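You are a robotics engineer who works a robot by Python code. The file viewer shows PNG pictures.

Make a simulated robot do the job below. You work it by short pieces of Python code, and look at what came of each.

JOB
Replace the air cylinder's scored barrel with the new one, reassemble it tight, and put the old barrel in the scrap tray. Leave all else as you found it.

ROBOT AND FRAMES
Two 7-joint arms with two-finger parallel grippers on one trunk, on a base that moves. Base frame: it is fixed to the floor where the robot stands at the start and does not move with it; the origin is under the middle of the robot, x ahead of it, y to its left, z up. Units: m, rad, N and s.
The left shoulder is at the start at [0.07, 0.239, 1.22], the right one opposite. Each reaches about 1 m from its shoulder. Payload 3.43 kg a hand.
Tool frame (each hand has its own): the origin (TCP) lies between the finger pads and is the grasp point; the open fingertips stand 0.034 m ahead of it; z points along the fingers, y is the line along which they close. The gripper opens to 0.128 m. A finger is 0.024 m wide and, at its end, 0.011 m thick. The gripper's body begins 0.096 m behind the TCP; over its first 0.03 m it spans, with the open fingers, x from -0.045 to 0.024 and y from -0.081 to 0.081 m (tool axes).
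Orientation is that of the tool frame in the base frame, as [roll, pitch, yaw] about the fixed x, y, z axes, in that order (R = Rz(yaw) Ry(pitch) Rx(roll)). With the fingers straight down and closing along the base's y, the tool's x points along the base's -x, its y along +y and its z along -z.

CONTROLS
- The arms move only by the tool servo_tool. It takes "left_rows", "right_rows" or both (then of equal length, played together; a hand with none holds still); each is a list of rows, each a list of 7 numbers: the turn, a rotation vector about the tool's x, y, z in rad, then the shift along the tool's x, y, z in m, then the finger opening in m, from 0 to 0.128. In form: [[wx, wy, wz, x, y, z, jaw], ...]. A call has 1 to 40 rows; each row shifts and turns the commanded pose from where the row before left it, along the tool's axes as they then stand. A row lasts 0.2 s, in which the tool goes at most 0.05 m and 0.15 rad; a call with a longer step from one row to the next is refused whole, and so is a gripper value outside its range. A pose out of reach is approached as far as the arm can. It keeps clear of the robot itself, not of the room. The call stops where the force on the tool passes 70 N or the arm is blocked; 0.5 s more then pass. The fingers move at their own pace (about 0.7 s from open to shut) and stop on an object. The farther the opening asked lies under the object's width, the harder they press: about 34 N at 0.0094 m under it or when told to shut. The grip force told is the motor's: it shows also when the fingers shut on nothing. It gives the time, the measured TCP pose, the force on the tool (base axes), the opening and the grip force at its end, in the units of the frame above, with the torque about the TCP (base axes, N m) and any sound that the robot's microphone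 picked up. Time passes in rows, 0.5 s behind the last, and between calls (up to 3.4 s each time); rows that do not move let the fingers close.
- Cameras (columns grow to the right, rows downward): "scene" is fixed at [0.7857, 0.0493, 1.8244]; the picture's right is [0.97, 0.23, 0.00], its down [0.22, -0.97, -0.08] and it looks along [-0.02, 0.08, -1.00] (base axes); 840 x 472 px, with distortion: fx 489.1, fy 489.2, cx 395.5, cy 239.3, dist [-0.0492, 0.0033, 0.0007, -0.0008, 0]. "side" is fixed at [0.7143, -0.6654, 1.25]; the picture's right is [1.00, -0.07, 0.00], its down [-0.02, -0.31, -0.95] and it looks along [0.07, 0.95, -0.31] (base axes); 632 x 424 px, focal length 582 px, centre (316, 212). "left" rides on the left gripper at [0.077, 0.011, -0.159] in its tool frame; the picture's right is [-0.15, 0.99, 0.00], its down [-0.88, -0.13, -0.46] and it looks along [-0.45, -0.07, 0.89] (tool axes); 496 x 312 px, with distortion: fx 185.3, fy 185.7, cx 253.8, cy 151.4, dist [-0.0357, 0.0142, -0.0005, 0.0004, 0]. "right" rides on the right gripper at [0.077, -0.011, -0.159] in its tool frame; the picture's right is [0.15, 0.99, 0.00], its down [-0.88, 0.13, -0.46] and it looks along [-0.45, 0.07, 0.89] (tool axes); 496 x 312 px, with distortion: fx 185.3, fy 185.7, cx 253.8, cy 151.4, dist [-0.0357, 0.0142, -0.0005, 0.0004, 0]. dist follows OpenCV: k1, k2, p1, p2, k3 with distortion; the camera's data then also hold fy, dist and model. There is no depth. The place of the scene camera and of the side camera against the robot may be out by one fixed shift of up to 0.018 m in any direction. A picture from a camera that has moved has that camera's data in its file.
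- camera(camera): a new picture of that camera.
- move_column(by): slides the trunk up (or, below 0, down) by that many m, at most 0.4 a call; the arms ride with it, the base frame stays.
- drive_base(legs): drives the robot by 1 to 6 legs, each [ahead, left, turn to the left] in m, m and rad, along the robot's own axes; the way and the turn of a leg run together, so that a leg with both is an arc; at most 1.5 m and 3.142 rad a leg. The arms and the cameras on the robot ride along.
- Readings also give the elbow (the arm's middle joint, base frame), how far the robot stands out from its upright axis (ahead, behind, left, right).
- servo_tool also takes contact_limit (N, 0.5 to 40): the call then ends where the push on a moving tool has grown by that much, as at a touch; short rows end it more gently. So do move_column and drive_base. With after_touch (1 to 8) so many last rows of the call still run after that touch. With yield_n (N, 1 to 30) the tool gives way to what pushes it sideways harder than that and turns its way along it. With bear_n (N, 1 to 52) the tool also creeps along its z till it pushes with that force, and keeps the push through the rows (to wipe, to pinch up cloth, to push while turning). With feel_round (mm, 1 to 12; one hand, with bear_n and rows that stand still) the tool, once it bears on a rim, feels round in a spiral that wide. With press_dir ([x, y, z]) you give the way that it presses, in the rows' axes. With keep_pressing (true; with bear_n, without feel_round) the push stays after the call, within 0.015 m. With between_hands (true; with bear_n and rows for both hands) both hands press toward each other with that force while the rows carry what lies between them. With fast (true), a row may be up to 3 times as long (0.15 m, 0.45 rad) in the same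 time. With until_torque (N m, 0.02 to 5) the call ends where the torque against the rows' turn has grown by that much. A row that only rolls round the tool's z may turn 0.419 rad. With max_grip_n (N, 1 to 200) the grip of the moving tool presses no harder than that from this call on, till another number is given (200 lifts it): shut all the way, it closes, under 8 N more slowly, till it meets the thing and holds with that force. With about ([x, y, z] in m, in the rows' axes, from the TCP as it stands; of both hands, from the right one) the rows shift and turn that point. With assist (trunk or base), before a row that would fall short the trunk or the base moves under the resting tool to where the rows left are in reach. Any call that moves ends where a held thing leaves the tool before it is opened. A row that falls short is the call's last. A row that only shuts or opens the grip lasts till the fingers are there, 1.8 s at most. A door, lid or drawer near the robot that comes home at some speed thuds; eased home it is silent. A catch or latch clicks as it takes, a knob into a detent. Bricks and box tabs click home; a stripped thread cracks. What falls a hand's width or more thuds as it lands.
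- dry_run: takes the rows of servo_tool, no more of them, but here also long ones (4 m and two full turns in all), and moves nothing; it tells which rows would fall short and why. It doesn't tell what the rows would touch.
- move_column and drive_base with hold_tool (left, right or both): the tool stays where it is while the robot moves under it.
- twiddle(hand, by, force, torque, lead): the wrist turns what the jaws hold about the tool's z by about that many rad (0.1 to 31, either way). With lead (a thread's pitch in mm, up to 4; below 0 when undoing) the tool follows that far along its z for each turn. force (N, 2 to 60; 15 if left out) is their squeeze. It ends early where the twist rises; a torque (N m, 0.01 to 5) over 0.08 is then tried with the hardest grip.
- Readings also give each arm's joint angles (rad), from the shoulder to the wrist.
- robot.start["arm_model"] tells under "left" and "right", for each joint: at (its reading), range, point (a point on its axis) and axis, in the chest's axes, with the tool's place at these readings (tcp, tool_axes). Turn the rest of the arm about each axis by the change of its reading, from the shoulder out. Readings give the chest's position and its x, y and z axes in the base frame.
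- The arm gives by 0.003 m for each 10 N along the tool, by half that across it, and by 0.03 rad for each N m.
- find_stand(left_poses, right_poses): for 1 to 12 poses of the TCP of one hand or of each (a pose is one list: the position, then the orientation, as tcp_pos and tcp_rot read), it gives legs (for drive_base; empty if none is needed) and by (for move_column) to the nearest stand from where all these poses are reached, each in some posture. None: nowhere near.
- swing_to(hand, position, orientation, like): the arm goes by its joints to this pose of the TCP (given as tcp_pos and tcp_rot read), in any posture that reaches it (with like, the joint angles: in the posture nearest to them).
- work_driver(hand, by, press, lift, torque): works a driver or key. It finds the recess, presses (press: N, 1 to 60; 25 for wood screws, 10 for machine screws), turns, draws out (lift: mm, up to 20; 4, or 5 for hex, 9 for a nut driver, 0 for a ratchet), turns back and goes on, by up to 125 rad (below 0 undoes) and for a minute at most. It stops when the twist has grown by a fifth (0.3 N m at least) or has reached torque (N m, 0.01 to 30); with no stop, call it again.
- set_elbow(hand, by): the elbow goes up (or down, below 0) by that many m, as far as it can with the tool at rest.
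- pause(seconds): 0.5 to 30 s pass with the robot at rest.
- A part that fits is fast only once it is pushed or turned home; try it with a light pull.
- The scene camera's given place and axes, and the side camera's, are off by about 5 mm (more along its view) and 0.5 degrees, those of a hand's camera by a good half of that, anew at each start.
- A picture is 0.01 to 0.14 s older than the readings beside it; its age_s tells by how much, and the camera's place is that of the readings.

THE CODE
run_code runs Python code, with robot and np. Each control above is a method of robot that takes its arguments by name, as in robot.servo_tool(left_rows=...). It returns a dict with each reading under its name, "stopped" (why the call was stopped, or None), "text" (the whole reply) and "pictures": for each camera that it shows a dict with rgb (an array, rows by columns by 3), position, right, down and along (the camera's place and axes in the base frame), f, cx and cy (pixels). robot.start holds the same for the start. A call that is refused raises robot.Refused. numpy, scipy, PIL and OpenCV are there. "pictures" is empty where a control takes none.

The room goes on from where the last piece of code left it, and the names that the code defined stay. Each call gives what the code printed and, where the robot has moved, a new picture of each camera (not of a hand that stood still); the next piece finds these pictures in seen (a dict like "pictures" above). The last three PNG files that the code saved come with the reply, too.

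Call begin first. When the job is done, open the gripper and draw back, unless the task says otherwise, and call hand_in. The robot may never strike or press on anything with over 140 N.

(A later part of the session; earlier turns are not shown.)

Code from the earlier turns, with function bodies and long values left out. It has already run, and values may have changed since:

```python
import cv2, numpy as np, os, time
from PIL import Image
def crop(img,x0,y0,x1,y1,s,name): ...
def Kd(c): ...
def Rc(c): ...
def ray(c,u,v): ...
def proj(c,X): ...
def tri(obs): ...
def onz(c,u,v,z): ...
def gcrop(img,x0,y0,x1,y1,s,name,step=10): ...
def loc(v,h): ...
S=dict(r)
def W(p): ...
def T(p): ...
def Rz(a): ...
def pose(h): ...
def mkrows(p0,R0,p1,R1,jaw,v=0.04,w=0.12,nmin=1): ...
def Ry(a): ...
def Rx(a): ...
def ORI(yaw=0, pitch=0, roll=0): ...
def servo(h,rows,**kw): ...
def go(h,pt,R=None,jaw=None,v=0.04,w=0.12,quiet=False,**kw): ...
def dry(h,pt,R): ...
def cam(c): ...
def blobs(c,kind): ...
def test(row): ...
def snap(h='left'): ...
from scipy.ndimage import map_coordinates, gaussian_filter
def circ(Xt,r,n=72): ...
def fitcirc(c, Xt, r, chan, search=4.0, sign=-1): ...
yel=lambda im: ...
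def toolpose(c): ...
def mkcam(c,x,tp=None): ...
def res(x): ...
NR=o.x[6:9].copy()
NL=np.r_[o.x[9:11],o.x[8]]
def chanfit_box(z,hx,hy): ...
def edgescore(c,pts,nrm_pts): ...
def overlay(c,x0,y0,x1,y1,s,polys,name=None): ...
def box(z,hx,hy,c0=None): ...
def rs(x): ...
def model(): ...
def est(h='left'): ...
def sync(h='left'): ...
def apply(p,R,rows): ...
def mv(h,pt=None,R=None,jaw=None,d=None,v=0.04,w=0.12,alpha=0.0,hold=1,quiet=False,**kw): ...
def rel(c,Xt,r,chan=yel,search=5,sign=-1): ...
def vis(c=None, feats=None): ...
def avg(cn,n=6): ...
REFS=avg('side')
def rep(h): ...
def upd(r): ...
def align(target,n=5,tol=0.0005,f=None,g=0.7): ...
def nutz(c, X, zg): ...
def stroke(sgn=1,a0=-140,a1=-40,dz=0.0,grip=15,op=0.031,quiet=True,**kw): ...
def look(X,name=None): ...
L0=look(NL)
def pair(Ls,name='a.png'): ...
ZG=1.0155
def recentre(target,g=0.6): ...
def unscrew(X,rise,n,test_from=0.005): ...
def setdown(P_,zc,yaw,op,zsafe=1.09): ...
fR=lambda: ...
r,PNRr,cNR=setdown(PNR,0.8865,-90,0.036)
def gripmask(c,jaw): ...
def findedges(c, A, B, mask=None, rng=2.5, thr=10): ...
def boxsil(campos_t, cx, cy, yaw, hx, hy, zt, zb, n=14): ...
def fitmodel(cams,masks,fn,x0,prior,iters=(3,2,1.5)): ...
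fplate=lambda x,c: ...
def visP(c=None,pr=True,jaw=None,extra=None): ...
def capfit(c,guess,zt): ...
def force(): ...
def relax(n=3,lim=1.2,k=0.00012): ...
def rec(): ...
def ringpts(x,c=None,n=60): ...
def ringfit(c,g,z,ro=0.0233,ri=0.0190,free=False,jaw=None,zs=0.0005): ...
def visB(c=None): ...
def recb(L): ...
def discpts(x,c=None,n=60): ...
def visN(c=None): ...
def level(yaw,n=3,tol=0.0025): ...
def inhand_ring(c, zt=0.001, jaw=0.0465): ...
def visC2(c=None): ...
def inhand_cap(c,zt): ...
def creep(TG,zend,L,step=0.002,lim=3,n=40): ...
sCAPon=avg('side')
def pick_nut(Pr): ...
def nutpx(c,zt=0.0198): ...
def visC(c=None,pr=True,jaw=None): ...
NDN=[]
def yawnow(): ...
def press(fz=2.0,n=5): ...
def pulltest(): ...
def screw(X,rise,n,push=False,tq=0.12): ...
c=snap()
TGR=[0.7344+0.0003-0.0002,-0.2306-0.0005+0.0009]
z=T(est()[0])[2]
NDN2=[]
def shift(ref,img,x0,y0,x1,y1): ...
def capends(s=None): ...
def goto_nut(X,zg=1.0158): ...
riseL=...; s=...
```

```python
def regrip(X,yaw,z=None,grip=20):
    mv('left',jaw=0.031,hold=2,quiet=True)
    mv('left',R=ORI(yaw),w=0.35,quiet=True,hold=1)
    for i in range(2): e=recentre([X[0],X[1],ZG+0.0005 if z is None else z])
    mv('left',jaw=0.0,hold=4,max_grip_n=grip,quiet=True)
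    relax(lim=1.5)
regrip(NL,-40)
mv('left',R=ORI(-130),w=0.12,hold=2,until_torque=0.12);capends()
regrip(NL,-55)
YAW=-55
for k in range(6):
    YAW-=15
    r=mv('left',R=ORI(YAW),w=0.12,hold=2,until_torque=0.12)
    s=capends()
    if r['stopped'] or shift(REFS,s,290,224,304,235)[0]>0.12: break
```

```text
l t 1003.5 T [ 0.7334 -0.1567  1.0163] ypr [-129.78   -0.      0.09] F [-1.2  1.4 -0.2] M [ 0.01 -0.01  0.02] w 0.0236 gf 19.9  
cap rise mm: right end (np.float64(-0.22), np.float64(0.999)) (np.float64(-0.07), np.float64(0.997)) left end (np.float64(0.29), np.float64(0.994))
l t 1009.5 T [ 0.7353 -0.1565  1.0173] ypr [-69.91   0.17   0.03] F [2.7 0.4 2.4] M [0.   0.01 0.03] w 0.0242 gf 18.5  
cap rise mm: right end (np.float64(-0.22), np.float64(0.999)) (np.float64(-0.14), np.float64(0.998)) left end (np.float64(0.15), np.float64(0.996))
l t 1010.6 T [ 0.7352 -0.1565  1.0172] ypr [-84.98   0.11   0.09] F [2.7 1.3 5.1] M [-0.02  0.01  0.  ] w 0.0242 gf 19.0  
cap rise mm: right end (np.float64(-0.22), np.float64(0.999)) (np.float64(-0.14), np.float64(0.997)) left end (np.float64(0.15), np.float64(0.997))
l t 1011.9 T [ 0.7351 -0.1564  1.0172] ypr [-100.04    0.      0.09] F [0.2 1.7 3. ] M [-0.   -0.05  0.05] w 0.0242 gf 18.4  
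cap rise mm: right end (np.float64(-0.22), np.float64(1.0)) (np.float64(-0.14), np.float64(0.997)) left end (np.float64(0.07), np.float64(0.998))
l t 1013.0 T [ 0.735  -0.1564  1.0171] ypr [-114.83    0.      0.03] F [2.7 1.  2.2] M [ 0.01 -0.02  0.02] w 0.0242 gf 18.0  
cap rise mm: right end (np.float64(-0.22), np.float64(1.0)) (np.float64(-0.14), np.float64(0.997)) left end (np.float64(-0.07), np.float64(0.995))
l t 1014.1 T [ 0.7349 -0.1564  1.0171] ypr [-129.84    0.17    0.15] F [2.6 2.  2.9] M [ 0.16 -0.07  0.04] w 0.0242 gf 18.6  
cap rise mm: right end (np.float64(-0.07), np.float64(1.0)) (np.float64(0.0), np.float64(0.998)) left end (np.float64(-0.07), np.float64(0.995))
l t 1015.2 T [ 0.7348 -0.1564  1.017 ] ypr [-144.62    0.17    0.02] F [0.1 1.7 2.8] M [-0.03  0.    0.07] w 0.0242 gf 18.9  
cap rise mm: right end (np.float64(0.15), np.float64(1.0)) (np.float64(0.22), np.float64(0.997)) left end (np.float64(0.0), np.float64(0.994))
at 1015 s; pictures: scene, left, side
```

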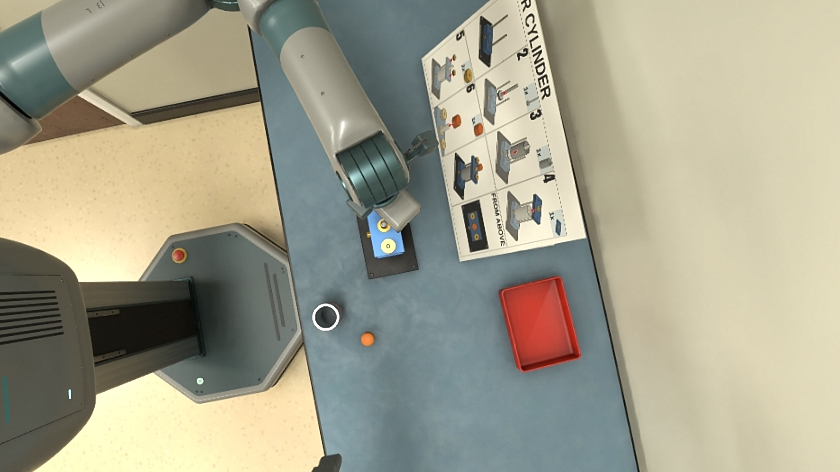

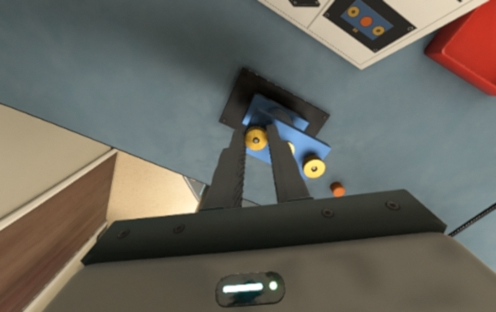

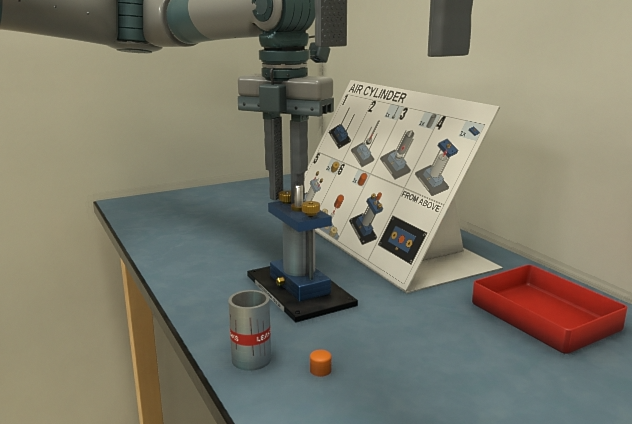

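```python
mv('left',R=ORI(-114),w=0.12,hold=2);capends()
mv('left',jaw=0.033,hold=3,quiet=True)
mv('left',R=ORI(-90),w=0.3,quiet=True)
mv('left',d=[0,0,0.05],v=0.012,alpha=0.6);capends()
NRup=np.r_[NR[:2],NR[2]+0.0037]
goto_nut(NRup,1.019)
riseR,st=screw(NR,0.0037,4,push=True);print(st)
ok=pulltest();capends()
```

```text
l t 1017.0 T [ 0.7351 -0.1565  1.0171] ypr [-113.97    0.11   -0.03] F [0.2 1.3 2.6] M [-0.03 -0.01  0.03] w 0.0242 gf 18.4  
cap rise mm: right end (np.float64(-0.22), np.float64(0.999)) (np.float64(-0.14), np.float64(0.998)) left end (np.float64(0.15), np.float64(0.998))
l t 1020.6 T [ 0.7339 -0.1566  1.067 ] ypr [-90.13   0.11  -0.21] F [ 0.2 -0.1  0.1] M [ 0.02 -0.02  0.02] w 0.0334 gf 0.0  
cap rise mm: right end (np.float64(-0.22), np.float64(0.999)) (np.float64(-0.14), np.float64(0.997)) left end (np.float64(-0.22), np.float64(0.994))
vis tcp [ 0.7337 -0.2299  1.0358] read [ 0.7339 -0.2302  1.0358] errs [[-0.2, 0.3]]
vis tcp [ 0.7351 -0.2304  1.0362] read [ 0.7357 -0.2307  1.0362] errs [[-0.65, 0.31]]
l t 1025.8 T [ 0.7351 -0.2311  1.0168] ypr [-90.13   0.11  -0.21] F [ 0.   0.1 -0.2] M [-0.03 -0.01  0.  ] w 0.0343 gf 0.1  
vis tcp [ 0.7352 -0.2321  1.0171] read [ 0.7355 -0.2315  1.0171] errs [[-0.33, -0.61]]
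vis tcp [ 0.7345 -0.2313  1.0171] read [ 0.7345 -0.2312  1.0171] errs [[0.05, -0.14]]
rise 3.42 yaw -140 z 1.0189 e [-0.4 -0.3  2.4] F [-0.8  2.2  3.1] M 0.04 w 0.024 None None
rise 3.14 yaw -140 z 1.0186 e [-1.  -2.2  2.3] F [-1.   3.  -0.1] M 0.01 w 0.0238 None None
rise 2.87 yaw -140 z 1.0167 e [ 0.4  0.5 -0.3] F [-1.4 -0.4  0.4] M 0.0 w 0.0237 None None
rise 2.59 yaw -140 z 1.0176 e [-1.4  0.4  0.8] F [2.6 2.  3.3] M 0.04 w 0.0242 None None
more
pull 3.3 fz -4.71 dz 0.1
cap rise mm: right end (np.float64(-0.07), np.float64(1.0)) (np.float64(-0.14), np.float64(0.996)) left end (np.float64(-0.22), np.float64(0.992))
at 1068 s; pictures: scene, left, side
```

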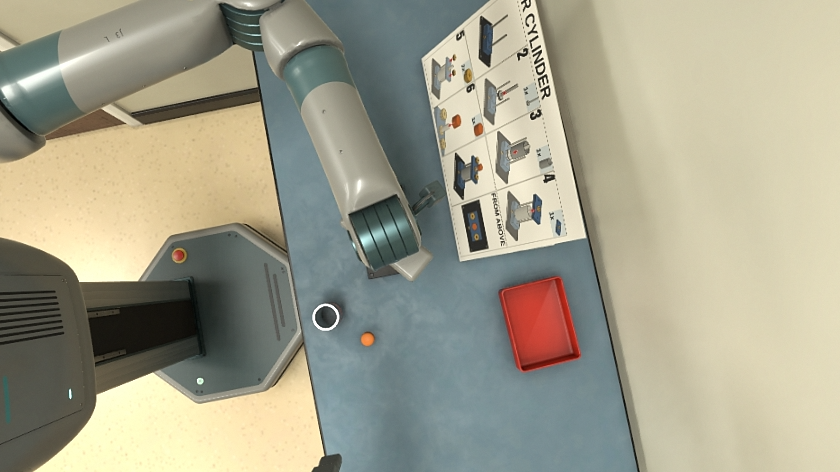

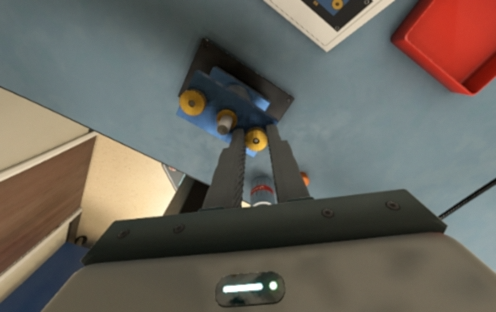

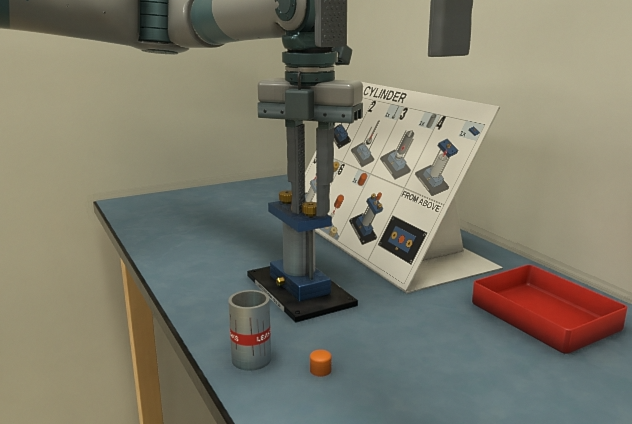

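```python
riseR=0.0028
for k in range(14):
    riseR,st=screw(NR,riseR,1)
    if riseR<0.0008 or st!='more': s=capends()
    if st!='more' or (riseR<0.0008 and shift(REFS,s,269,207,277,219)[0]>0.8): break
print(st);rep('left')
```

```text
rise 2.52 yaw -140 z 1.0185 e [ 0.1 -0.8  1.3] F [ 2.7  1.3 -0.2] M 0.02 w 0.0237 None None
rise 2.24 yaw -140 z 1.0187 e [1.3 1.3 0.9] F [-1.2  1.9  0.2] M 0.03 w 0.0235 None None
rise 1.97 yaw -140 z 1.0174 e [-0.6 -0.4 -1.5] F [2.2 1.3 0.1] M 0.02 w 0.0239 None None
rise 1.69 yaw -140 z 1.0168 e [ 1.   0.4 -0.5] F [-3.6 -0.2  2.8] M -0.01 w 0.024 None None
rise 1.41 yaw -140 z 1.0172 e [-1.  -0.2  1.3] F [ 2.8  0.8 -0.2] M 0.02 w 0.0237 None None
rise 1.13 yaw -140 z 1.019 e [-0.1  1.  -0.6] F [ 2.3 -1.8  2.4] M -0.02 w 0.0239 None None
rise 0.85 yaw -140 z 1.0161 e [-0.  -2.3 -0.5] F [-0.7 -1.1  0.7] M 0.01 w 0.0239 None None
rise 0.57 yaw -140 z 1.0169 e [-1.   1.  -1.2] F [ 2.2  0.6 -0.2] M 0.04 w 0.0236 None None
cap rise mm: right end (np.float64(-0.14), np.float64(1.0)) (np.float64(-0.14), np.float64(0.996)) left end (np.float64(-0.22), np.float64(0.991))
rise 0.30 yaw -140 z 1.0157 e [ 1.  -0.7 -0.2] F [2.6 3.6 0.1] M 0.02 w 0.0241 None None
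cap rise mm: right end (np.float64(-0.07), np.float64(1.0)) (np.float64(-0.14), np.float64(0.996)) left end (np.float64(-0.22), np.float64(0.993))
rise 0.02 yaw -141 z 1.0155 e [ 1.2 -0.1 -1.7] F [-3.5  1.6  2. ] M -0.01 w 0.0239 None None
cap rise mm: right end (np.float64(-0.07), np.float64(1.0)) (np.float64(-0.07), np.float64(0.997)) left end (np.float64(-0.22), np.float64(0.99))
rise -0.19 yaw -115 z 1.0163 e [-0.8  1.   0.9] F [-0.1  2.4  0.2] M -0.09 w 0.0234 None stopped in row 12 (left hand): the torque grew by the amount asked; the commanded pose is now the measured one
cap rise mm: right end (np.float64(-0.22), np.float64(0.999)) (np.float64(-0.22), np.float64(0.999)) left end (np.float64(-0.07), np.float64(0.995))
odd
l t 1160.1 T [ 0.7346 -0.2308  1.0163] ypr [-114.54    0.23    0.09] F [-0.1  2.4  0.2] M [ 0.05 -0.03 -0.09] w 0.0234 gf 19.7 STOP stopped in row 12 (left hand): the torque grew by the amount asked; the commanded pose is now the measured one
at 1160 s; pictures: scene, left, side
```

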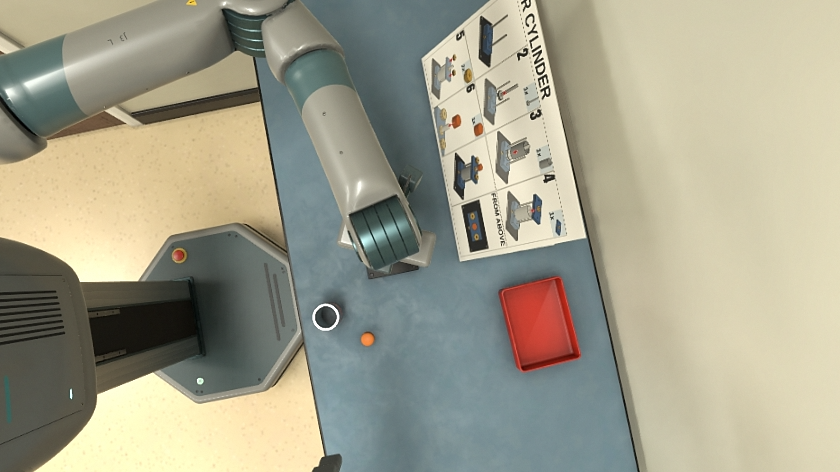

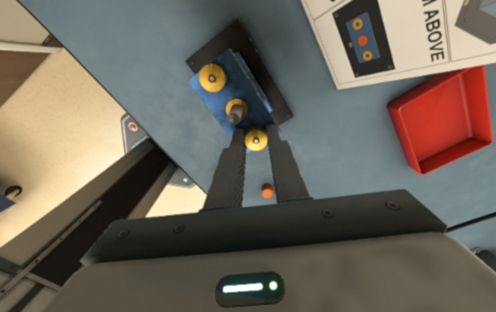

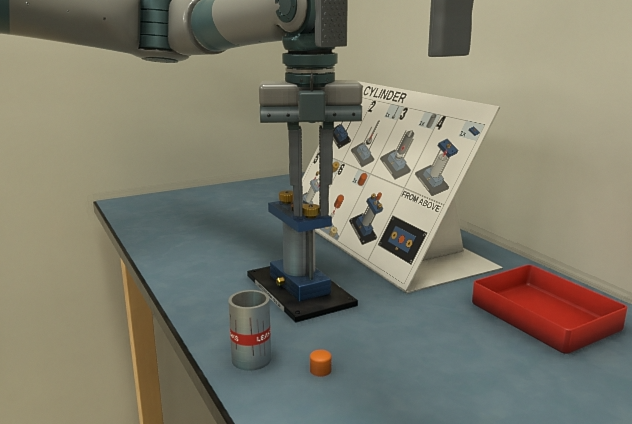

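```python
def tighten(target,y0,ymin=-142,step=2.0):
    y=y0; log=[]
    while y-step>=ymin:
        y-=step
        r=mv('left',R=ORI(y),hold=2,quiet=True)
        Ms=[S['left_wrist_torque'][2]]
        if Ms[0]>target-0.1:
            for i in range(2): upd(robot.pause(seconds=0.5)); Ms.append(S['left_wrist_torque'][2])
        M=float(np.mean(Ms)); log.append((round(yawnow(),1),round(M,2),S['left_grip_width']))
        if S['_heard']: print('HEARD',S['_heard']); break
        if r['stopped'] or M>=target: break
    print([tuple(map(float,l)) for l in log]); return y,M
regrip(NR,-70,grip=200)
y,M=tighten(0.25,-70);capends()
def leave():
    mv('left',jaw=0.032,hold=3,quiet=True)
    mv('left',R=ORI(-90),w=0.3,quiet=True)
    mv('left',d=[0,0,0.05],v=0.012,alpha=0.6,quiet=True)
leave();goto_nut(NL)
regrip(NL,-55,grip=200)
y,M=tighten(0.42,-55);capends()
```

```text
[(-71.6, 0.08, 0.0242), (-73.5, 0.12, 0.0242), (-75.6, 0.13, 0.0242), (-77.4, 0.13, 0.0242), (-79.4, 0.14, 0.0242), (-81.4, 0.11, 0.0242), (-83.2, 0.12, 0.0242), (-85.4, 0.14, 0.0242), (-87.4, 0.13, 0.0242), (-89.7, 0.1, 0.0242), (-91.5, 0.11, 0.0242), (-93.3, 0.14, 0.0242), (-95.5, 0.08, 0.0242), (-97.3, 0.13, 0.0242), (-99.4, 0.12, 0.0242), (-101.4, 0.15, 0.0242), (-103.5, 0.14, 0.0242), (-105.7, 0.11, 0.0242), (-107.4, 0.11, 0.0242), (-109.4, 0.1, 0.0242), (-111.7, 0.05, 0.0242), (-113.4, 0.13, 0.0242), (-115.6, 0.12, 0.0242), (-117.5, 0.13, 0.0242), (-119.2, 0.15, 0.0242), (-121.7, 0.11, 0.0242), (-123.5, 0.1, 0.0242), (-125.8, 0.12, 0.0242), (-127.8, 0.14, 0.0242), (-129.8, 0.11, 0.0242), (-131.8, 0.1, 0.0239), (-133.8, 0.14, 0.0239), (-135.7, 0.1, 0.0238), (-137.6, 0.11, 0.0234), (-139.7, 0.09, 0.0232), (-141.5, 0.12, 0.0231)]
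cap rise mm: right end (np.float64(-0.22), np.float64(0.999)) (np.float64(-0.14), np.float64(0.997)) left end (np.float64(0.07), np.float64(0.994))
vis tcp [ 0.7346 -0.1565  1.0374] read [ 0.7355 -0.156   1.0374] errs [[-0.89, -0.51]]
l t 1213.7 T [ 0.7349 -0.1561  1.0158] ypr [-89.85  -0.06  -0.09] F [ 0.9 -0.5  0.4] M [ 0.01 -0.03  0.02] w 0.0341 gf 0.0  
vis tcp [ 0.7349 -0.1557  1.0154] read [ 0.735  -0.1559  1.0154] errs [[-0.08, 0.23]]
vis tcp [ 0.7348 -0.1558  1.0153] read [ 0.7349 -0.1559  1.0153] errs [[-0.1, 0.16]]
vis tcp [ 0.7338 -0.1575  1.0143] read [ 0.7331 -0.1567  1.0143] errs [[0.68, -0.79]]
[(-56.7, 0.08, 0.0238), (-58.7, 0.1, 0.0238), (-60.8, 0.14, 0.0238), (-62.6, 0.14, 0.0238), (-64.6, 0.12, 0.0238), (-66.8, 0.11, 0.0238), (-68.6, 0.1, 0.0238), (-70.9, 0.08, 0.0238), (-72.7, 0.1, 0.0238), (-74.7, 0.11, 0.0238), (-76.7, 0.11, 0.0238), (-78.5, 0.14, 0.0238), (-80.7, 0.04, 0.0237), (-82.6, 0.15, 0.0237), (-84.6, 0.08, 0.0237), (-86.5, 0.12, 0.0237), (-88.8, 0.09, 0.0236), (-90.7, 0.1, 0.0233), (-92.8, 0.1, 0.023), (-94.6, 0.13, 0.023), (-96.8, 0.07, 0.0229), (-98.7, 0.17, 0.0229), (-100.6, 0.16, 0.0229), (-102.6, 0.17, 0.0229), (-104.5, 0.13, 0.0229), (-106.6, 0.18, 0.0229), (-108.6, 0.14, 0.0229), (-110.6, 0.14, 0.0229), (-112.6, 0.13, 0.0229), (-114.5, 0.16, 0.0229), (-116.5, 0.14, 0.0229), (-118.8, 0.19, 0.0229), (-120.6, 0.15, 0.0229), (-122.4, 0.18, 0.0229), (-124.4, 0.16, 0.0229), (-126.6, 0.19, 0.0229), (-128.6, 0.2, 0.0229), (-130.9, 0.17, 0.0229), (-132.6, 0.15, 0.0229), (-134.4, 0.16, 0.0229), (-136.7, 0.18, 0.0229), (-138.3, 0.14, 0.0229), (-140.8, 0.22, 0.0229)]
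cap rise mm: right end (np.float64(-0.29), np.float64(0.999)) (np.float64(-0.07), np.float64(0.999)) left end (np.float64(0.29), np.float64(0.995))
at 1251 s; pictures: scene, left, side
```

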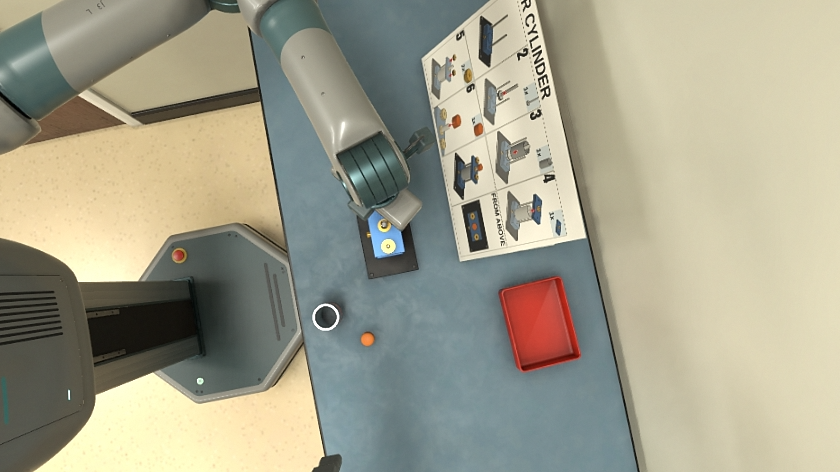

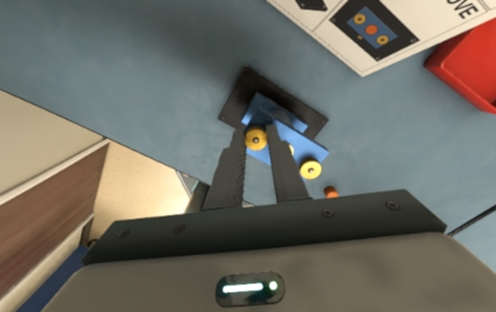

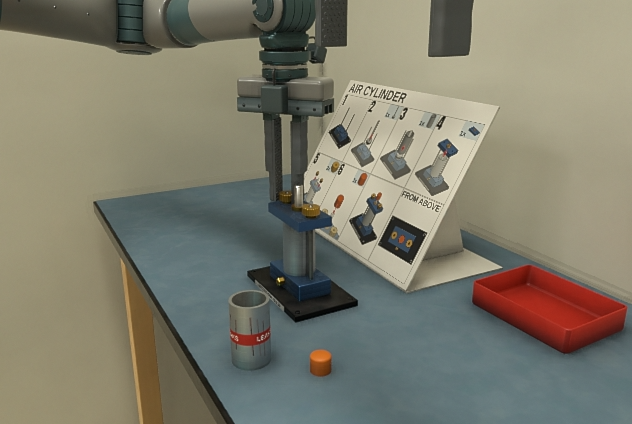

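```python
rep('left')
leave()
s=avg('side',10);capends(s)
def shift2(ref,img,x0,y0,x1,y1,f=None):
    A=ref['rgb'].astype(float);B=img['rgb'].astype(float)
    f=f or (lambda I:(I[...,2]-I[...,0])/(I.sum(2)+30))
    A=gaussian_filter(f(A),0.6);B=gaussian_filter(f(B),0.6)
    yy,xx=np.mgrid[y0:y1,x0:x1].astype(float); a=A[y0:y1,x0:x1].ravel()
    from scipy.optimize import minimize
    o_=minimize(lambda d:-np.corrcoef(a,map_coordinates(B,[yy.ravel()+d[1],xx.ravel()+d[0]],order=3))[0,1],[0.01,0.01],method='Nelder-Mead',options=dict(initial_simplex=[[0,0],[.5,0],[0,.5]],xatol=.005))
    return 'right %.2f up %.2f mm (cc %.3f)'%(o_.x[0]*1.4,-o_.x[1]*1.45,-o_.fun)
def check(s):
    print('nut R',shift2(REFS,s,306,202,322,219));print('nut L',shift2(REFS,s,276,188,287,204))
    print('cap R',shift2(REFS,s,316,213,334,231));print('cap L',shift2(REFS,s,265,200,278,219));print('base',shift2(REFS,s,315,275,334,300))
check(s)
Image.fromarray(np.hstack([cv2.resize(k['rgb'][175:240,262:337],None,fx=9,fy=9,interpolation=cv2.INTER_CUBIC) for k in (REFS,s)])).save('a.png')
```

```text
l t 1251.0 T [ 0.7336 -0.1572  1.0156] ypr [-140.78    0.06   -0.09] F [-3.8 -1.9  0.2] M [0.01 0.18 0.22] w 0.0229 gf 33.6  
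cap rise mm: right end (np.float64(-0.36), np.float64(0.999)) (np.float64(-0.22), np.float64(0.998)) left end (np.float64(0.07), np.float64(0.998))
nut R right 0.03 up -0.11 mm (cc 0.998)
nut L right -0.00 up -0.21 mm (cc 0.998)
cap R right -0.01 up -0.12 mm (cc 0.998)
cap L right 0.23 up -0.09 mm (cc 0.990)
base right 0.04 up 0.02 mm (cc 0.999)
at 1255 s; pictures: scene, left, side, a.png
```

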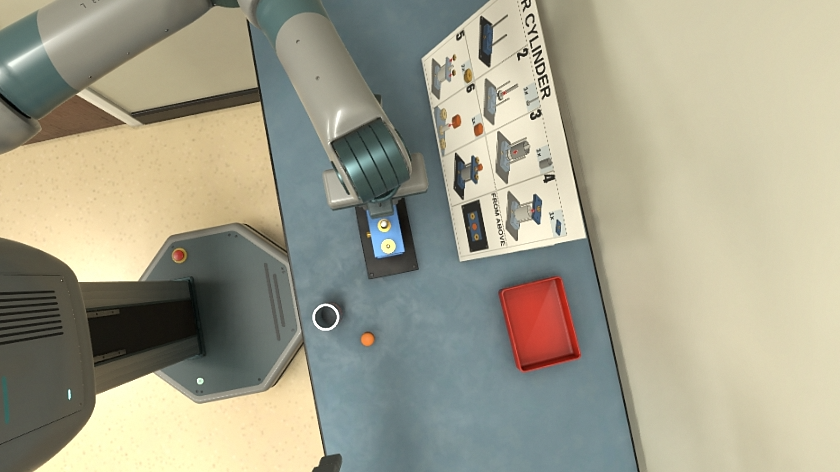

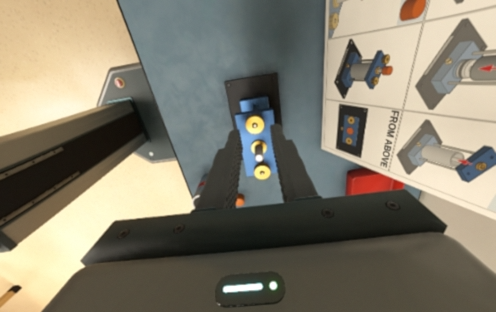

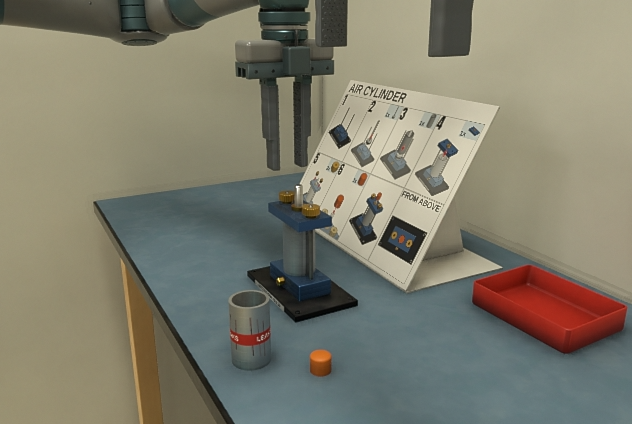

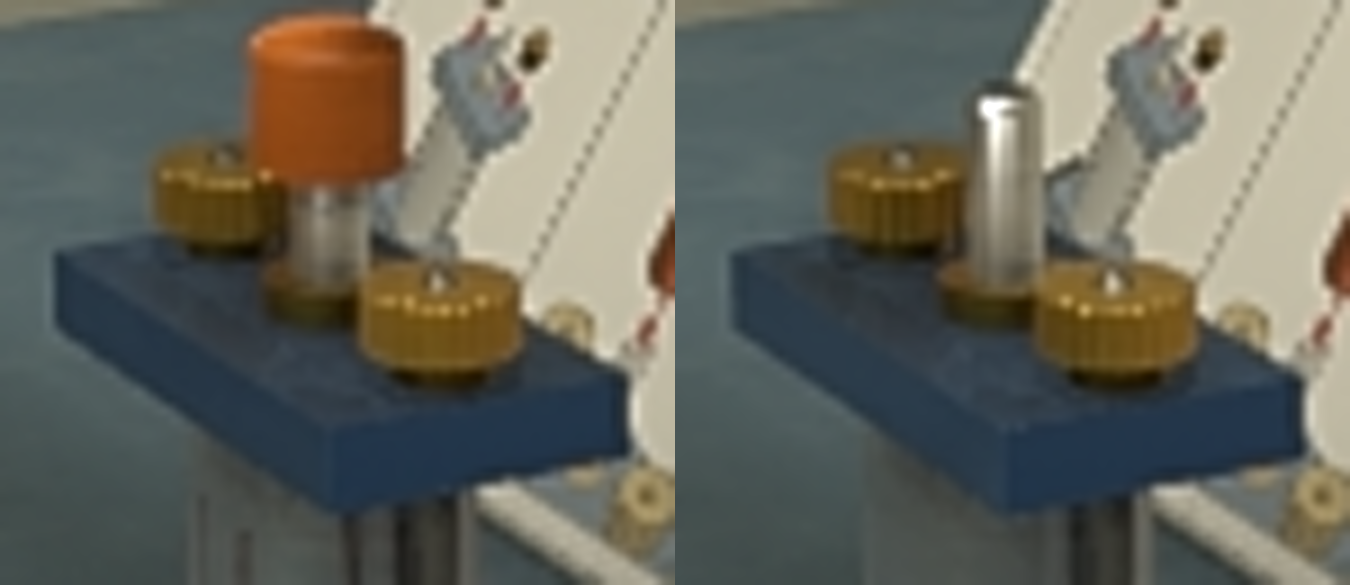

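```python
goto_nut(NR)
regrip(NR,-45,grip=200);rep('left')
y,M=tighten(0.42,-45,step=3.0);rep('left')
s=avg('side',8);check(s)
```

```text
vis tcp [ 0.734  -0.2296  1.0377] read [ 0.7342 -0.2297  1.0377] errs [[-0.21, 0.13]]
vis tcp [ 0.7349 -0.2308  1.0366] read [ 0.7348 -0.2316  1.0366] errs [[0.1, 0.84]]
l t 1260.3 T [ 0.7333 -0.2328  1.0164] ypr [-89.9    0.    -0.09] F [ 0.2 -0.6  0.4] M [-0.01  0.01 -0.01] w 0.0344 gf 0.1  
vis tcp [ 0.7336 -0.2313  1.016 ] read [ 0.7334 -0.232   1.016 ] errs [[0.1, 0.74]]
vis tcp [ 0.7338 -0.2312  1.0146] read [ 0.7341 -0.2304  1.0146] errs [[-0.33, -0.74]]
vis tcp [ 0.7345 -0.2303  1.0153] read [ 0.7353 -0.2303  1.0153] errs [[-0.79, -0.01]]
l t 1266.3 T [ 0.7363 -0.2311  1.0157] ypr [-45.21   0.     0.21] F [-0.1  0.1 -0.1] M [-0.   -0.01  0.  ] w 0.0234 gf 34.3  
[(-47.9, 0.12, 0.0238), (-50.8, 0.17, 0.0232), (-53.6, 0.22, 0.0231), (-56.7, 0.22, 0.0231), (-59.7, 0.22, 0.0231), (-62.6, 0.21, 0.0231), (-65.6, 0.26, 0.0231), (-68.6, 0.26, 0.0231), (-71.4, 0.31, 0.0231), (-74.6, 0.23, 0.0231), (-77.4, 0.31, 0.0231), (-80.4, 0.3, 0.0231), (-83.6, 0.28, 0.0231), (-86.5, 0.24, 0.0231), (-89.9, 0.21, 0.0231), (-92.5, 0.27, 0.0232), (-95.2, 0.29, 0.0232), (-98.3, 0.29, 0.0232), (-101.5, 0.31, 0.0232), (-105.0, 0.25, 0.0232), (-107.5, 0.24, 0.0232), (-110.4, 0.3, 0.0232), (-113.2, 0.27, 0.0232), (-116.3, 0.31, 0.0232), (-119.5, 0.31, 0.0232), (-122.8, 0.15, 0.0232), (-125.5, 0.31, 0.0234), (-128.3, 0.28, 0.0234), (-131.4, 0.31, 0.0235), (-134.4, 0.22, 0.0239), (-137.9, 0.2, 0.0239), (-140.7, 0.19, 0.0239)]
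l t 1291.5 T [ 0.7321 -0.2324  1.0137] ypr [-140.67    0.29   -0.03] F [1.1 1.3 0.2] M [-0.04 -0.06  0.19] w 0.0239 gf 33.9  
nut R right -2.75 up -0.21 mm (cc 0.890)
nut L right 0.24 up -0.37 mm (cc 0.996)
cap R right -0.76 up -0.54 mm (cc 0.940)
cap L right 0.22 up -0.05 mm (cc 0.985)
base right 0.00 up -0.01 mm (cc 0.999)
at 1292 s; pictures: scene, left, side
```

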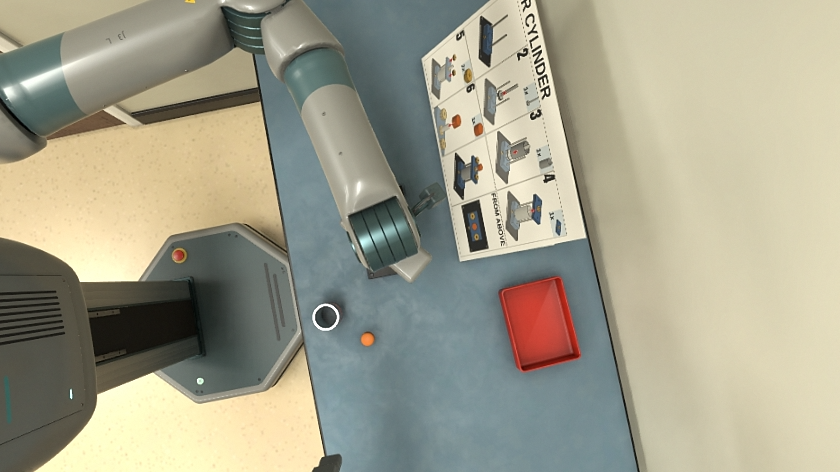

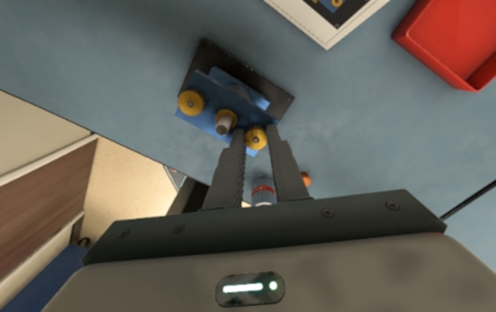

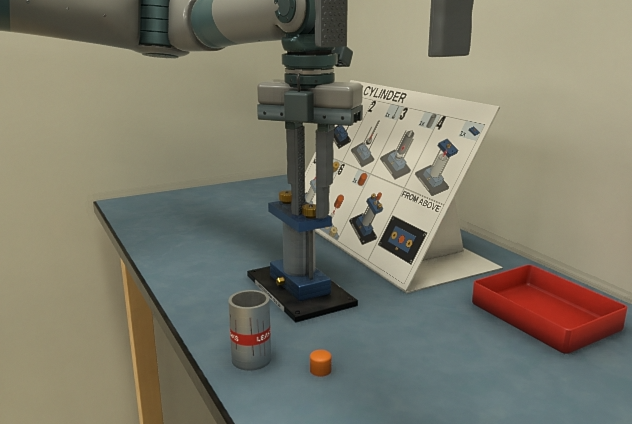

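```python
leave()
s=avg('side',10);check(s)
goto_nut(NR)
regrip(NR,-135,grip=200);rep('left')
def loosen(y0,y1,step=2.0):
    y=y0;log=[]
    while y+step<=y1:
        y+=step
        r=mv('left',R=ORI(y),hold=2,quiet=True)
        Ms=[S['left_wrist_torque'][2]]
        upd(robot.pause(seconds=0.5)); Ms.append(S['left_wrist_torque'][2])
        log.append((round(yawnow(),1),round(np.mean(Ms),2),S['left_grip_width']))
        if S['_heard']: print('HEARD',S['_heard'])
    print([tuple(map(float,l)) for l in log]); return y
y=loosen(-135,-95)
```

```text
nut R right 0.02 up -0.28 mm (cc 0.997)
nut L right 0.15 up -0.21 mm (cc 0.997)
cap R right 0.01 up -0.33 mm (cc 0.999)
cap L right 0.29 up -0.01 mm (cc 0.991)
base right -0.00 up -0.11 mm (cc 0.999)
vis tcp [ 0.7352 -0.2312  1.0366] read [ 0.735  -0.2305  1.0366] errs [[0.19, -0.72]]
vis tcp [ 0.7352 -0.2311  1.0374] read [ 0.7353 -0.2311  1.0374] errs [[-0.17, 0.0]]
vis tcp [ 0.7352 -0.231   1.0374] read [ 0.7354 -0.231   1.0374] errs [[-0.24, 0.04]]
l t 1301.2 T [ 0.7324 -0.2301  1.0155] ypr [-89.67   0.23  -0.03] F [0.5 0.2 0.2] M [-0.02 -0.02 -0.02] w 0.034 gf 0.2  
vis tcp [ 0.7338 -0.2304  1.0144] read [ 0.7336 -0.23    1.0144] errs [[0.25, -0.39]]
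l t 1305.5 T [ 0.735  -0.231   1.0148] ypr [-134.88    0.06   -0.15] F [-0.4 -0.6 -0.1] M [-0.04  0.03  0.01] w 0.0239 gf 34.6  
[(-133.1, -0.14, 0.0239), (-131.4, -0.14, 0.0238), (-129.4, -0.09, 0.0237), (-127.1, -0.08, 0.0233), (-125.1, -0.08, 0.0231), (-123.2, -0.11, 0.023), (-121.5, -0.15, 0.023), (-119.5, -0.15, 0.023), (-117.5, -0.2, 0.023), (-115.5, -0.18, 0.023), (-113.5, -0.18, 0.023), (-111.3, -0.21, 0.023), (-109.6, -0.2, 0.023), (-107.4, -0.21, 0.023), (-105.5, -0.16, 0.023), (-103.3, -0.2, 0.023), (-101.4, -0.15, 0.023), (-99.4, -0.18, 0.023), (-97.4, -0.12, 0.023), (-95.3, -0.2, 0.023)]
at 1330 s; pictures: scene, left, side
```

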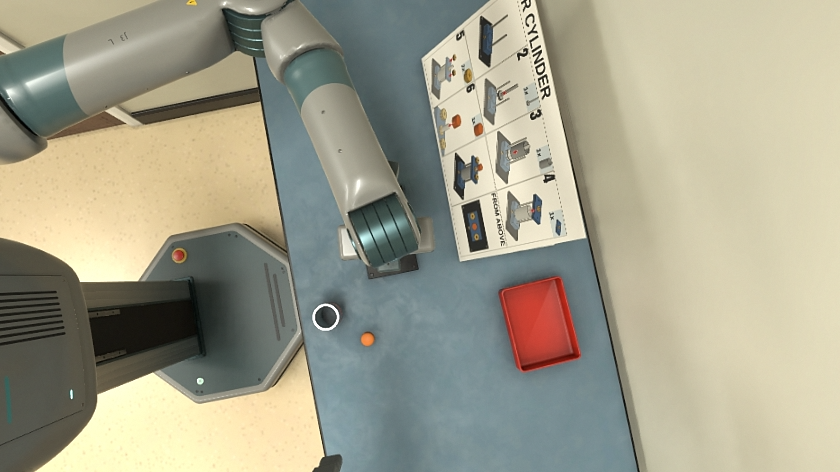

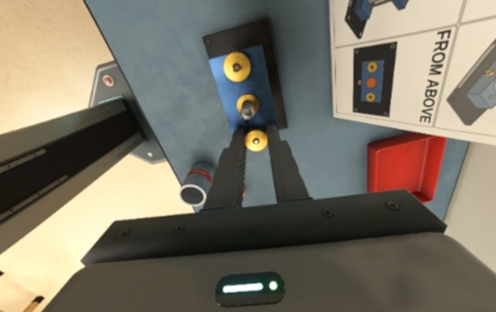

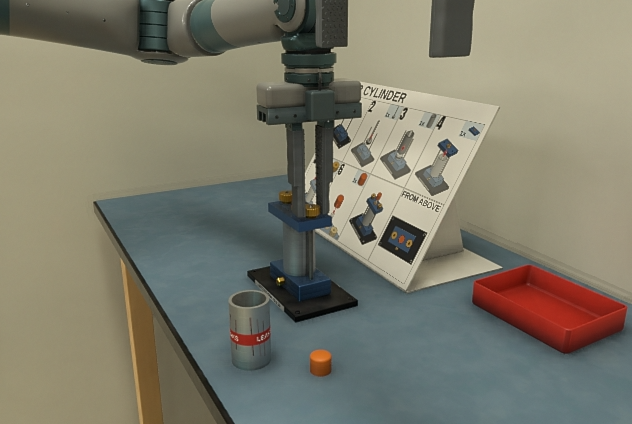

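```python
y,M=tighten(0.42,y,ymin=-130,step=5.0);rep('left')
leave()
s=avg('side',10);check(s)
goto_nut(NL,1.0163)
regrip(NL,-45,z=1.0162,grip=200);rep('left')
y,M=tighten(0.42,-45,step=5.0);rep('left')
leave()
s=avg('side',10);check(s)
```

```text
[(-99.5, 0.27, 0.023), (-104.7, 0.19, 0.023), (-109.2, 0.31, 0.0231), (-114.1, 0.29, 0.0231), (-119.9, 0.22, 0.0231), (-125.0, 0.21, 0.0231), (-130.0, 0.22, 0.0231)]
l t 1338.5 T [ 0.7353 -0.2298  1.0175] ypr [-130.01   -0.06    0.55] F [3.5 0.5 0.7] M [-0.04 -0.1   0.15] w 0.0231 gf 33.7  
nut R right -0.12 up -0.33 mm (cc 0.998)
nut L right 0.16 up -0.19 mm (cc 0.997)
cap R right -0.02 up -0.33 mm (cc 0.999)
cap L right 0.20 up -0.04 mm (cc 0.991)
base right -0.02 up -0.15 mm (cc 0.999)
vis tcp [ 0.7343 -0.1566  1.0367] read [ 0.734  -0.1575  1.0367] errs [[0.21, 0.85]]
l t 1347.2 T [ 0.7338 -0.157   1.0175] ypr [-90.08  -0.06   0.03] F [-0.5  0.1  0.2] M [0. 0. 0.] w 0.0343 gf 0.0  
vis tcp [ 0.7341 -0.1558  1.0168] read [ 0.7339 -0.1564  1.0168] errs [[0.12, 0.64]]
vis tcp [ 0.7334 -0.1564  1.0166] read [ 0.7333 -0.1555  1.0166] errs [[0.12, -0.81]]
vis tcp [ 0.7346 -0.156   1.0174] read [ 0.7348 -0.1567  1.0174] errs [[-0.27, 0.72]]
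l t 1353.0 T [ 0.735  -0.1579  1.016 ] ypr [-45.16   0.06  -0.09] F [ 0.1  1.4 -0.1] M [-0.05  0.02 -0.06] w 0.0235 gf 33.7  
[(-49.6, 0.26, 0.0234), (-54.6, 0.28, 0.0234), (-59.4, 0.3, 0.0234), (-64.6, 0.29, 0.0234), (-69.3, 0.24, 0.0234), (-74.4, 0.27, 0.0234), (-79.8, 0.26, 0.0234), (-84.2, 0.3, 0.0234), (-89.4, 0.3, 0.0234), (-94.6, 0.29, 0.0234), (-99.9, 0.22, 0.0234), (-104.4, 0.3, 0.0235), (-109.8, 0.2, 0.0235), (-115.0, 0.22, 0.0235), (-119.8, 0.23, 0.0235), (-124.8, 0.21, 0.0235), (-130.0, 0.22, 0.0235), (-134.8, 0.19, 0.0235), (-139.9, 0.26, 0.0235)]
l t 1374.6 T [ 0.7331 -0.1576  1.0168] ypr [-139.87   -0.06   -0.15] F [-3.   1.6  0.2] M [0.07 0.12 0.16] w 0.0235 gf 33.9  
nut R right -0.13 up -0.21 mm (cc 0.996)
nut L right 0.11 up -0.44 mm (cc 0.997)
cap R right -0.09 up -0.16 mm (cc 0.997)
cap L right 0.24 up -0.32 mm (cc 0.986)
base right 0.02 up 0.12 mm (cc 0.999)
at 1379 s; pictures: scene, left, side
```

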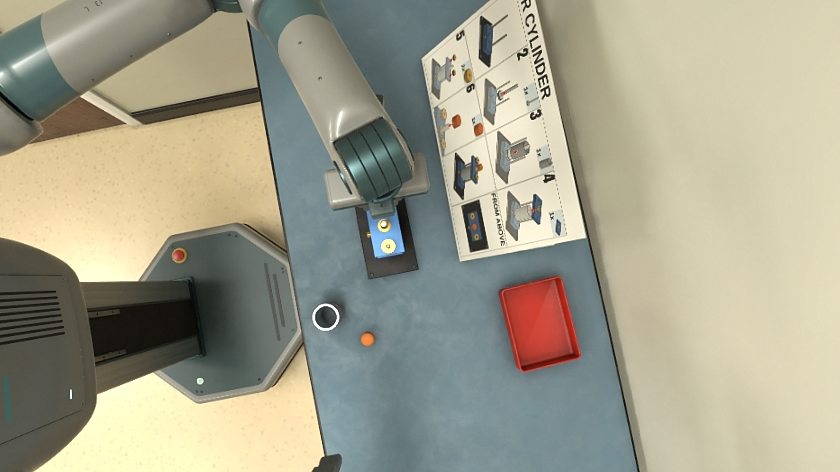

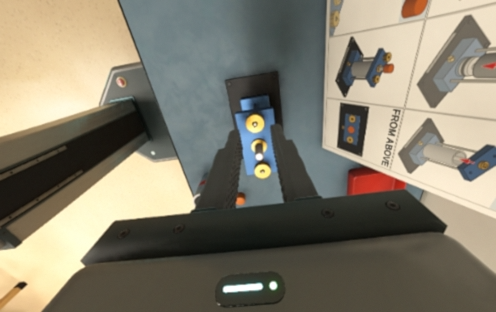

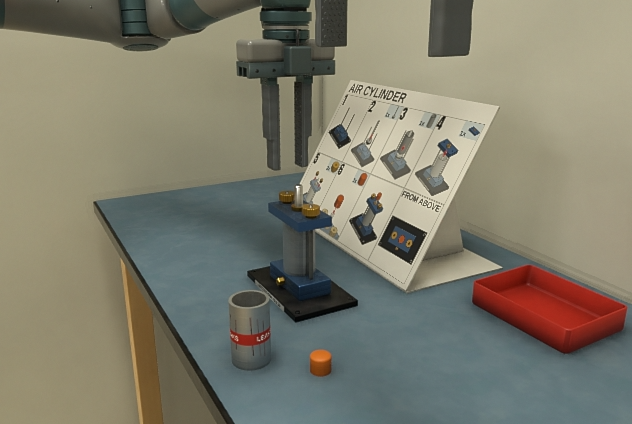

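```python
print('first contact L',shift2(REFS,NDN[-1]['side'],283,186,292,200),' L0 cap',shift2(REFS,L0[1],316,213,334,231),' loose cap',shift2(REFS,sCAPon,322,213,334,231))
goto_nut(NR,1.0163)
regrip(NR,-45,z=1.0162,grip=200);rep('left')
def dyn(y1,tq,w=0.06):
    y0=yawnow()
    r=mv('left',R=ORI(y1),w=w,hold=0,until_torque=tq)
    print('turned',round(y0-yawnow(),1)); return r
r=dyn(-135,0.38)
for i in range(3):
    upd(robot.pause(seconds=0.5));print(S['left_wrist_torque'][2],round(yawnow(),1))
```

```text
first contact L right 2.27 up 4.32 mm (cc 0.748)  L0 cap right -0.07 up 0.22 mm (cc 0.998)  loose cap right -0.05 up 0.04 mm (cc 0.999)
vis tcp [ 0.7336 -0.2298  1.0381] read [ 0.7335 -0.2303  1.0381] errs [[0.05, 0.48]]
vis tcp [ 0.7336 -0.23    1.038 ] read [ 0.7335 -0.2304  1.038 ] errs [[0.1, 0.39]]
vis tcp [ 0.7347 -0.2319  1.0374] read [ 0.7341 -0.2323  1.0374] errs [[0.54, 0.4]]
l t 1385.5 T [ 0.7339 -0.2296  1.0181] ypr [-89.67   0.    -0.03] F [ 1.  -0.4 -0.5] M [-0.03  0.   -0.02] w 0.0343 gf 0.0  
vis tcp [ 0.734  -0.2308  1.0174] read [ 0.7345 -0.231   1.0174] errs [[-0.52, 0.2]]
l t 1390.0 T [ 0.7346 -0.2308  1.0163] ypr [-45.04   0.29  -0.03] F [ 0.1  1.  -0. ] M [-0.03 -0.02  0.04] w 0.0235 gf 34.0  
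l t 1392.9 T [ 0.7349 -0.2314  1.0162] ypr [-71.34   0.4   -0.21] F [-2.7  0.1  0.7] M [-0.04  0.01 -0.1 ] w 0.0234 gf 34.3 STOP stopped in row 9 (left hand): the torque grew by the amount asked; the commanded pose is now the measured one 
turned 26.3
-0.08 -71.2
-0.05 -71.2
-0.02 -71.3
at 1394 s; pictures: scene, left, side
```

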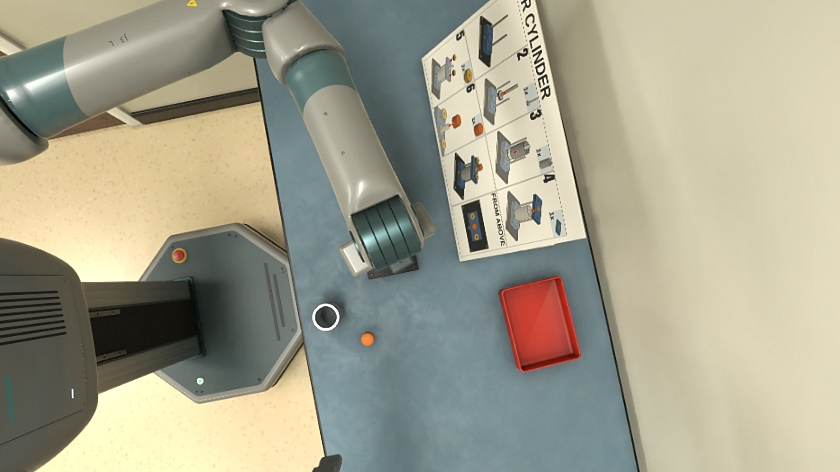

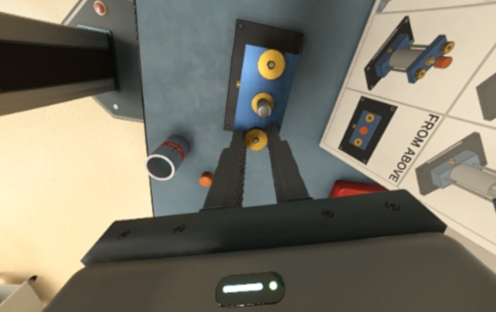

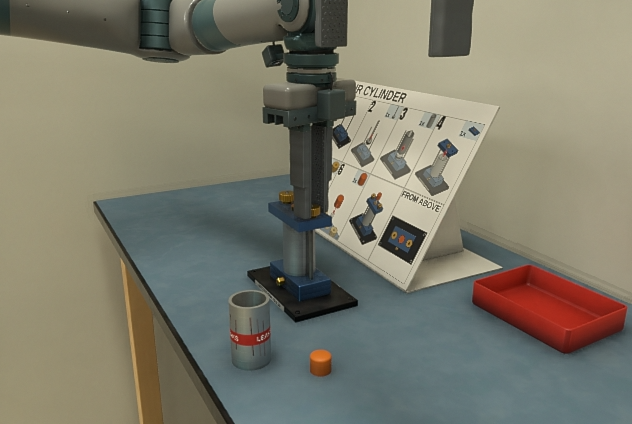

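```python
leave()
goto_nut(NL,1.0163)
regrip(NL,-45,z=1.0162,grip=200);rep('left')
r=dyn(-135,0.38)
if r['stopped']:
    r=dyn(-140,0.42)
leave()
s=avg('side',10);check(s)
```

```text
vis tcp [ 0.733  -0.1584  1.0366] read [ 0.7333 -0.159   1.0366] errs [[-0.37, 0.61]]
vis tcp [ 0.7346 -0.1568  1.0367] read [ 0.7353 -0.1575  1.0367] errs [[-0.63, 0.76]]
l t 1403.5 T [ 0.7356 -0.1559  1.0167] ypr [-89.67   0.    -0.03] F [-0.1  0.7  0.4] M [-0.02  0.01 -0.01] w 0.0336 gf 0.1  
vis tcp [ 0.7353 -0.1569  1.0163] read [ 0.7352 -0.1565  1.0163] errs [[0.07, -0.41]]
vis tcp [ 0.7344 -0.1574  1.0152] read [ 0.7346 -0.1573  1.0152] errs [[-0.23, -0.13]]
l t 1408.1 T [ 0.734  -0.1564  1.0171] ypr [-45.38   0.17  -0.15] F [-1.3  0.1 -0.1] M [-0.06  0.03 -0.02] w 0.0237 gf 34.6  
l t 1409.2 T [ 0.7341 -0.1565  1.0171] ypr [-49.57  -0.06  -0.09] F [-1.6 -1.1  0.6] M [-0.07  0.01 -0.14] w 0.0238 gf 34.0 STOP stopped in row 3 (left hand): the torque grew by the amount asked; the commanded pose is now the measured one 
turned 4.2
l t 1410.7 T [ 0.7342 -0.1565  1.0171] ypr [-57.47  -0.29  -0.26] F [-0.9 -1.  -0.1] M [-0.06 -0.04 -0.09] w 0.0238 gf 33.7 STOP stopped in row 4 (left hand): the torque grew by the amount asked; the commanded pose is now the measured one 
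turned 7.9
nut R right -0.05 up -0.15 mm (cc 0.996)
nut L right -0.01 up -0.32 mm (cc 0.998)
cap R right -0.09 up -0.18 mm (cc 0.998)
cap L right 0.29 up -0.22 mm (cc 0.990)
base right 0.03 up 0.01 mm (cc 0.999)
at 1414 s; pictures: scene, left, side
```

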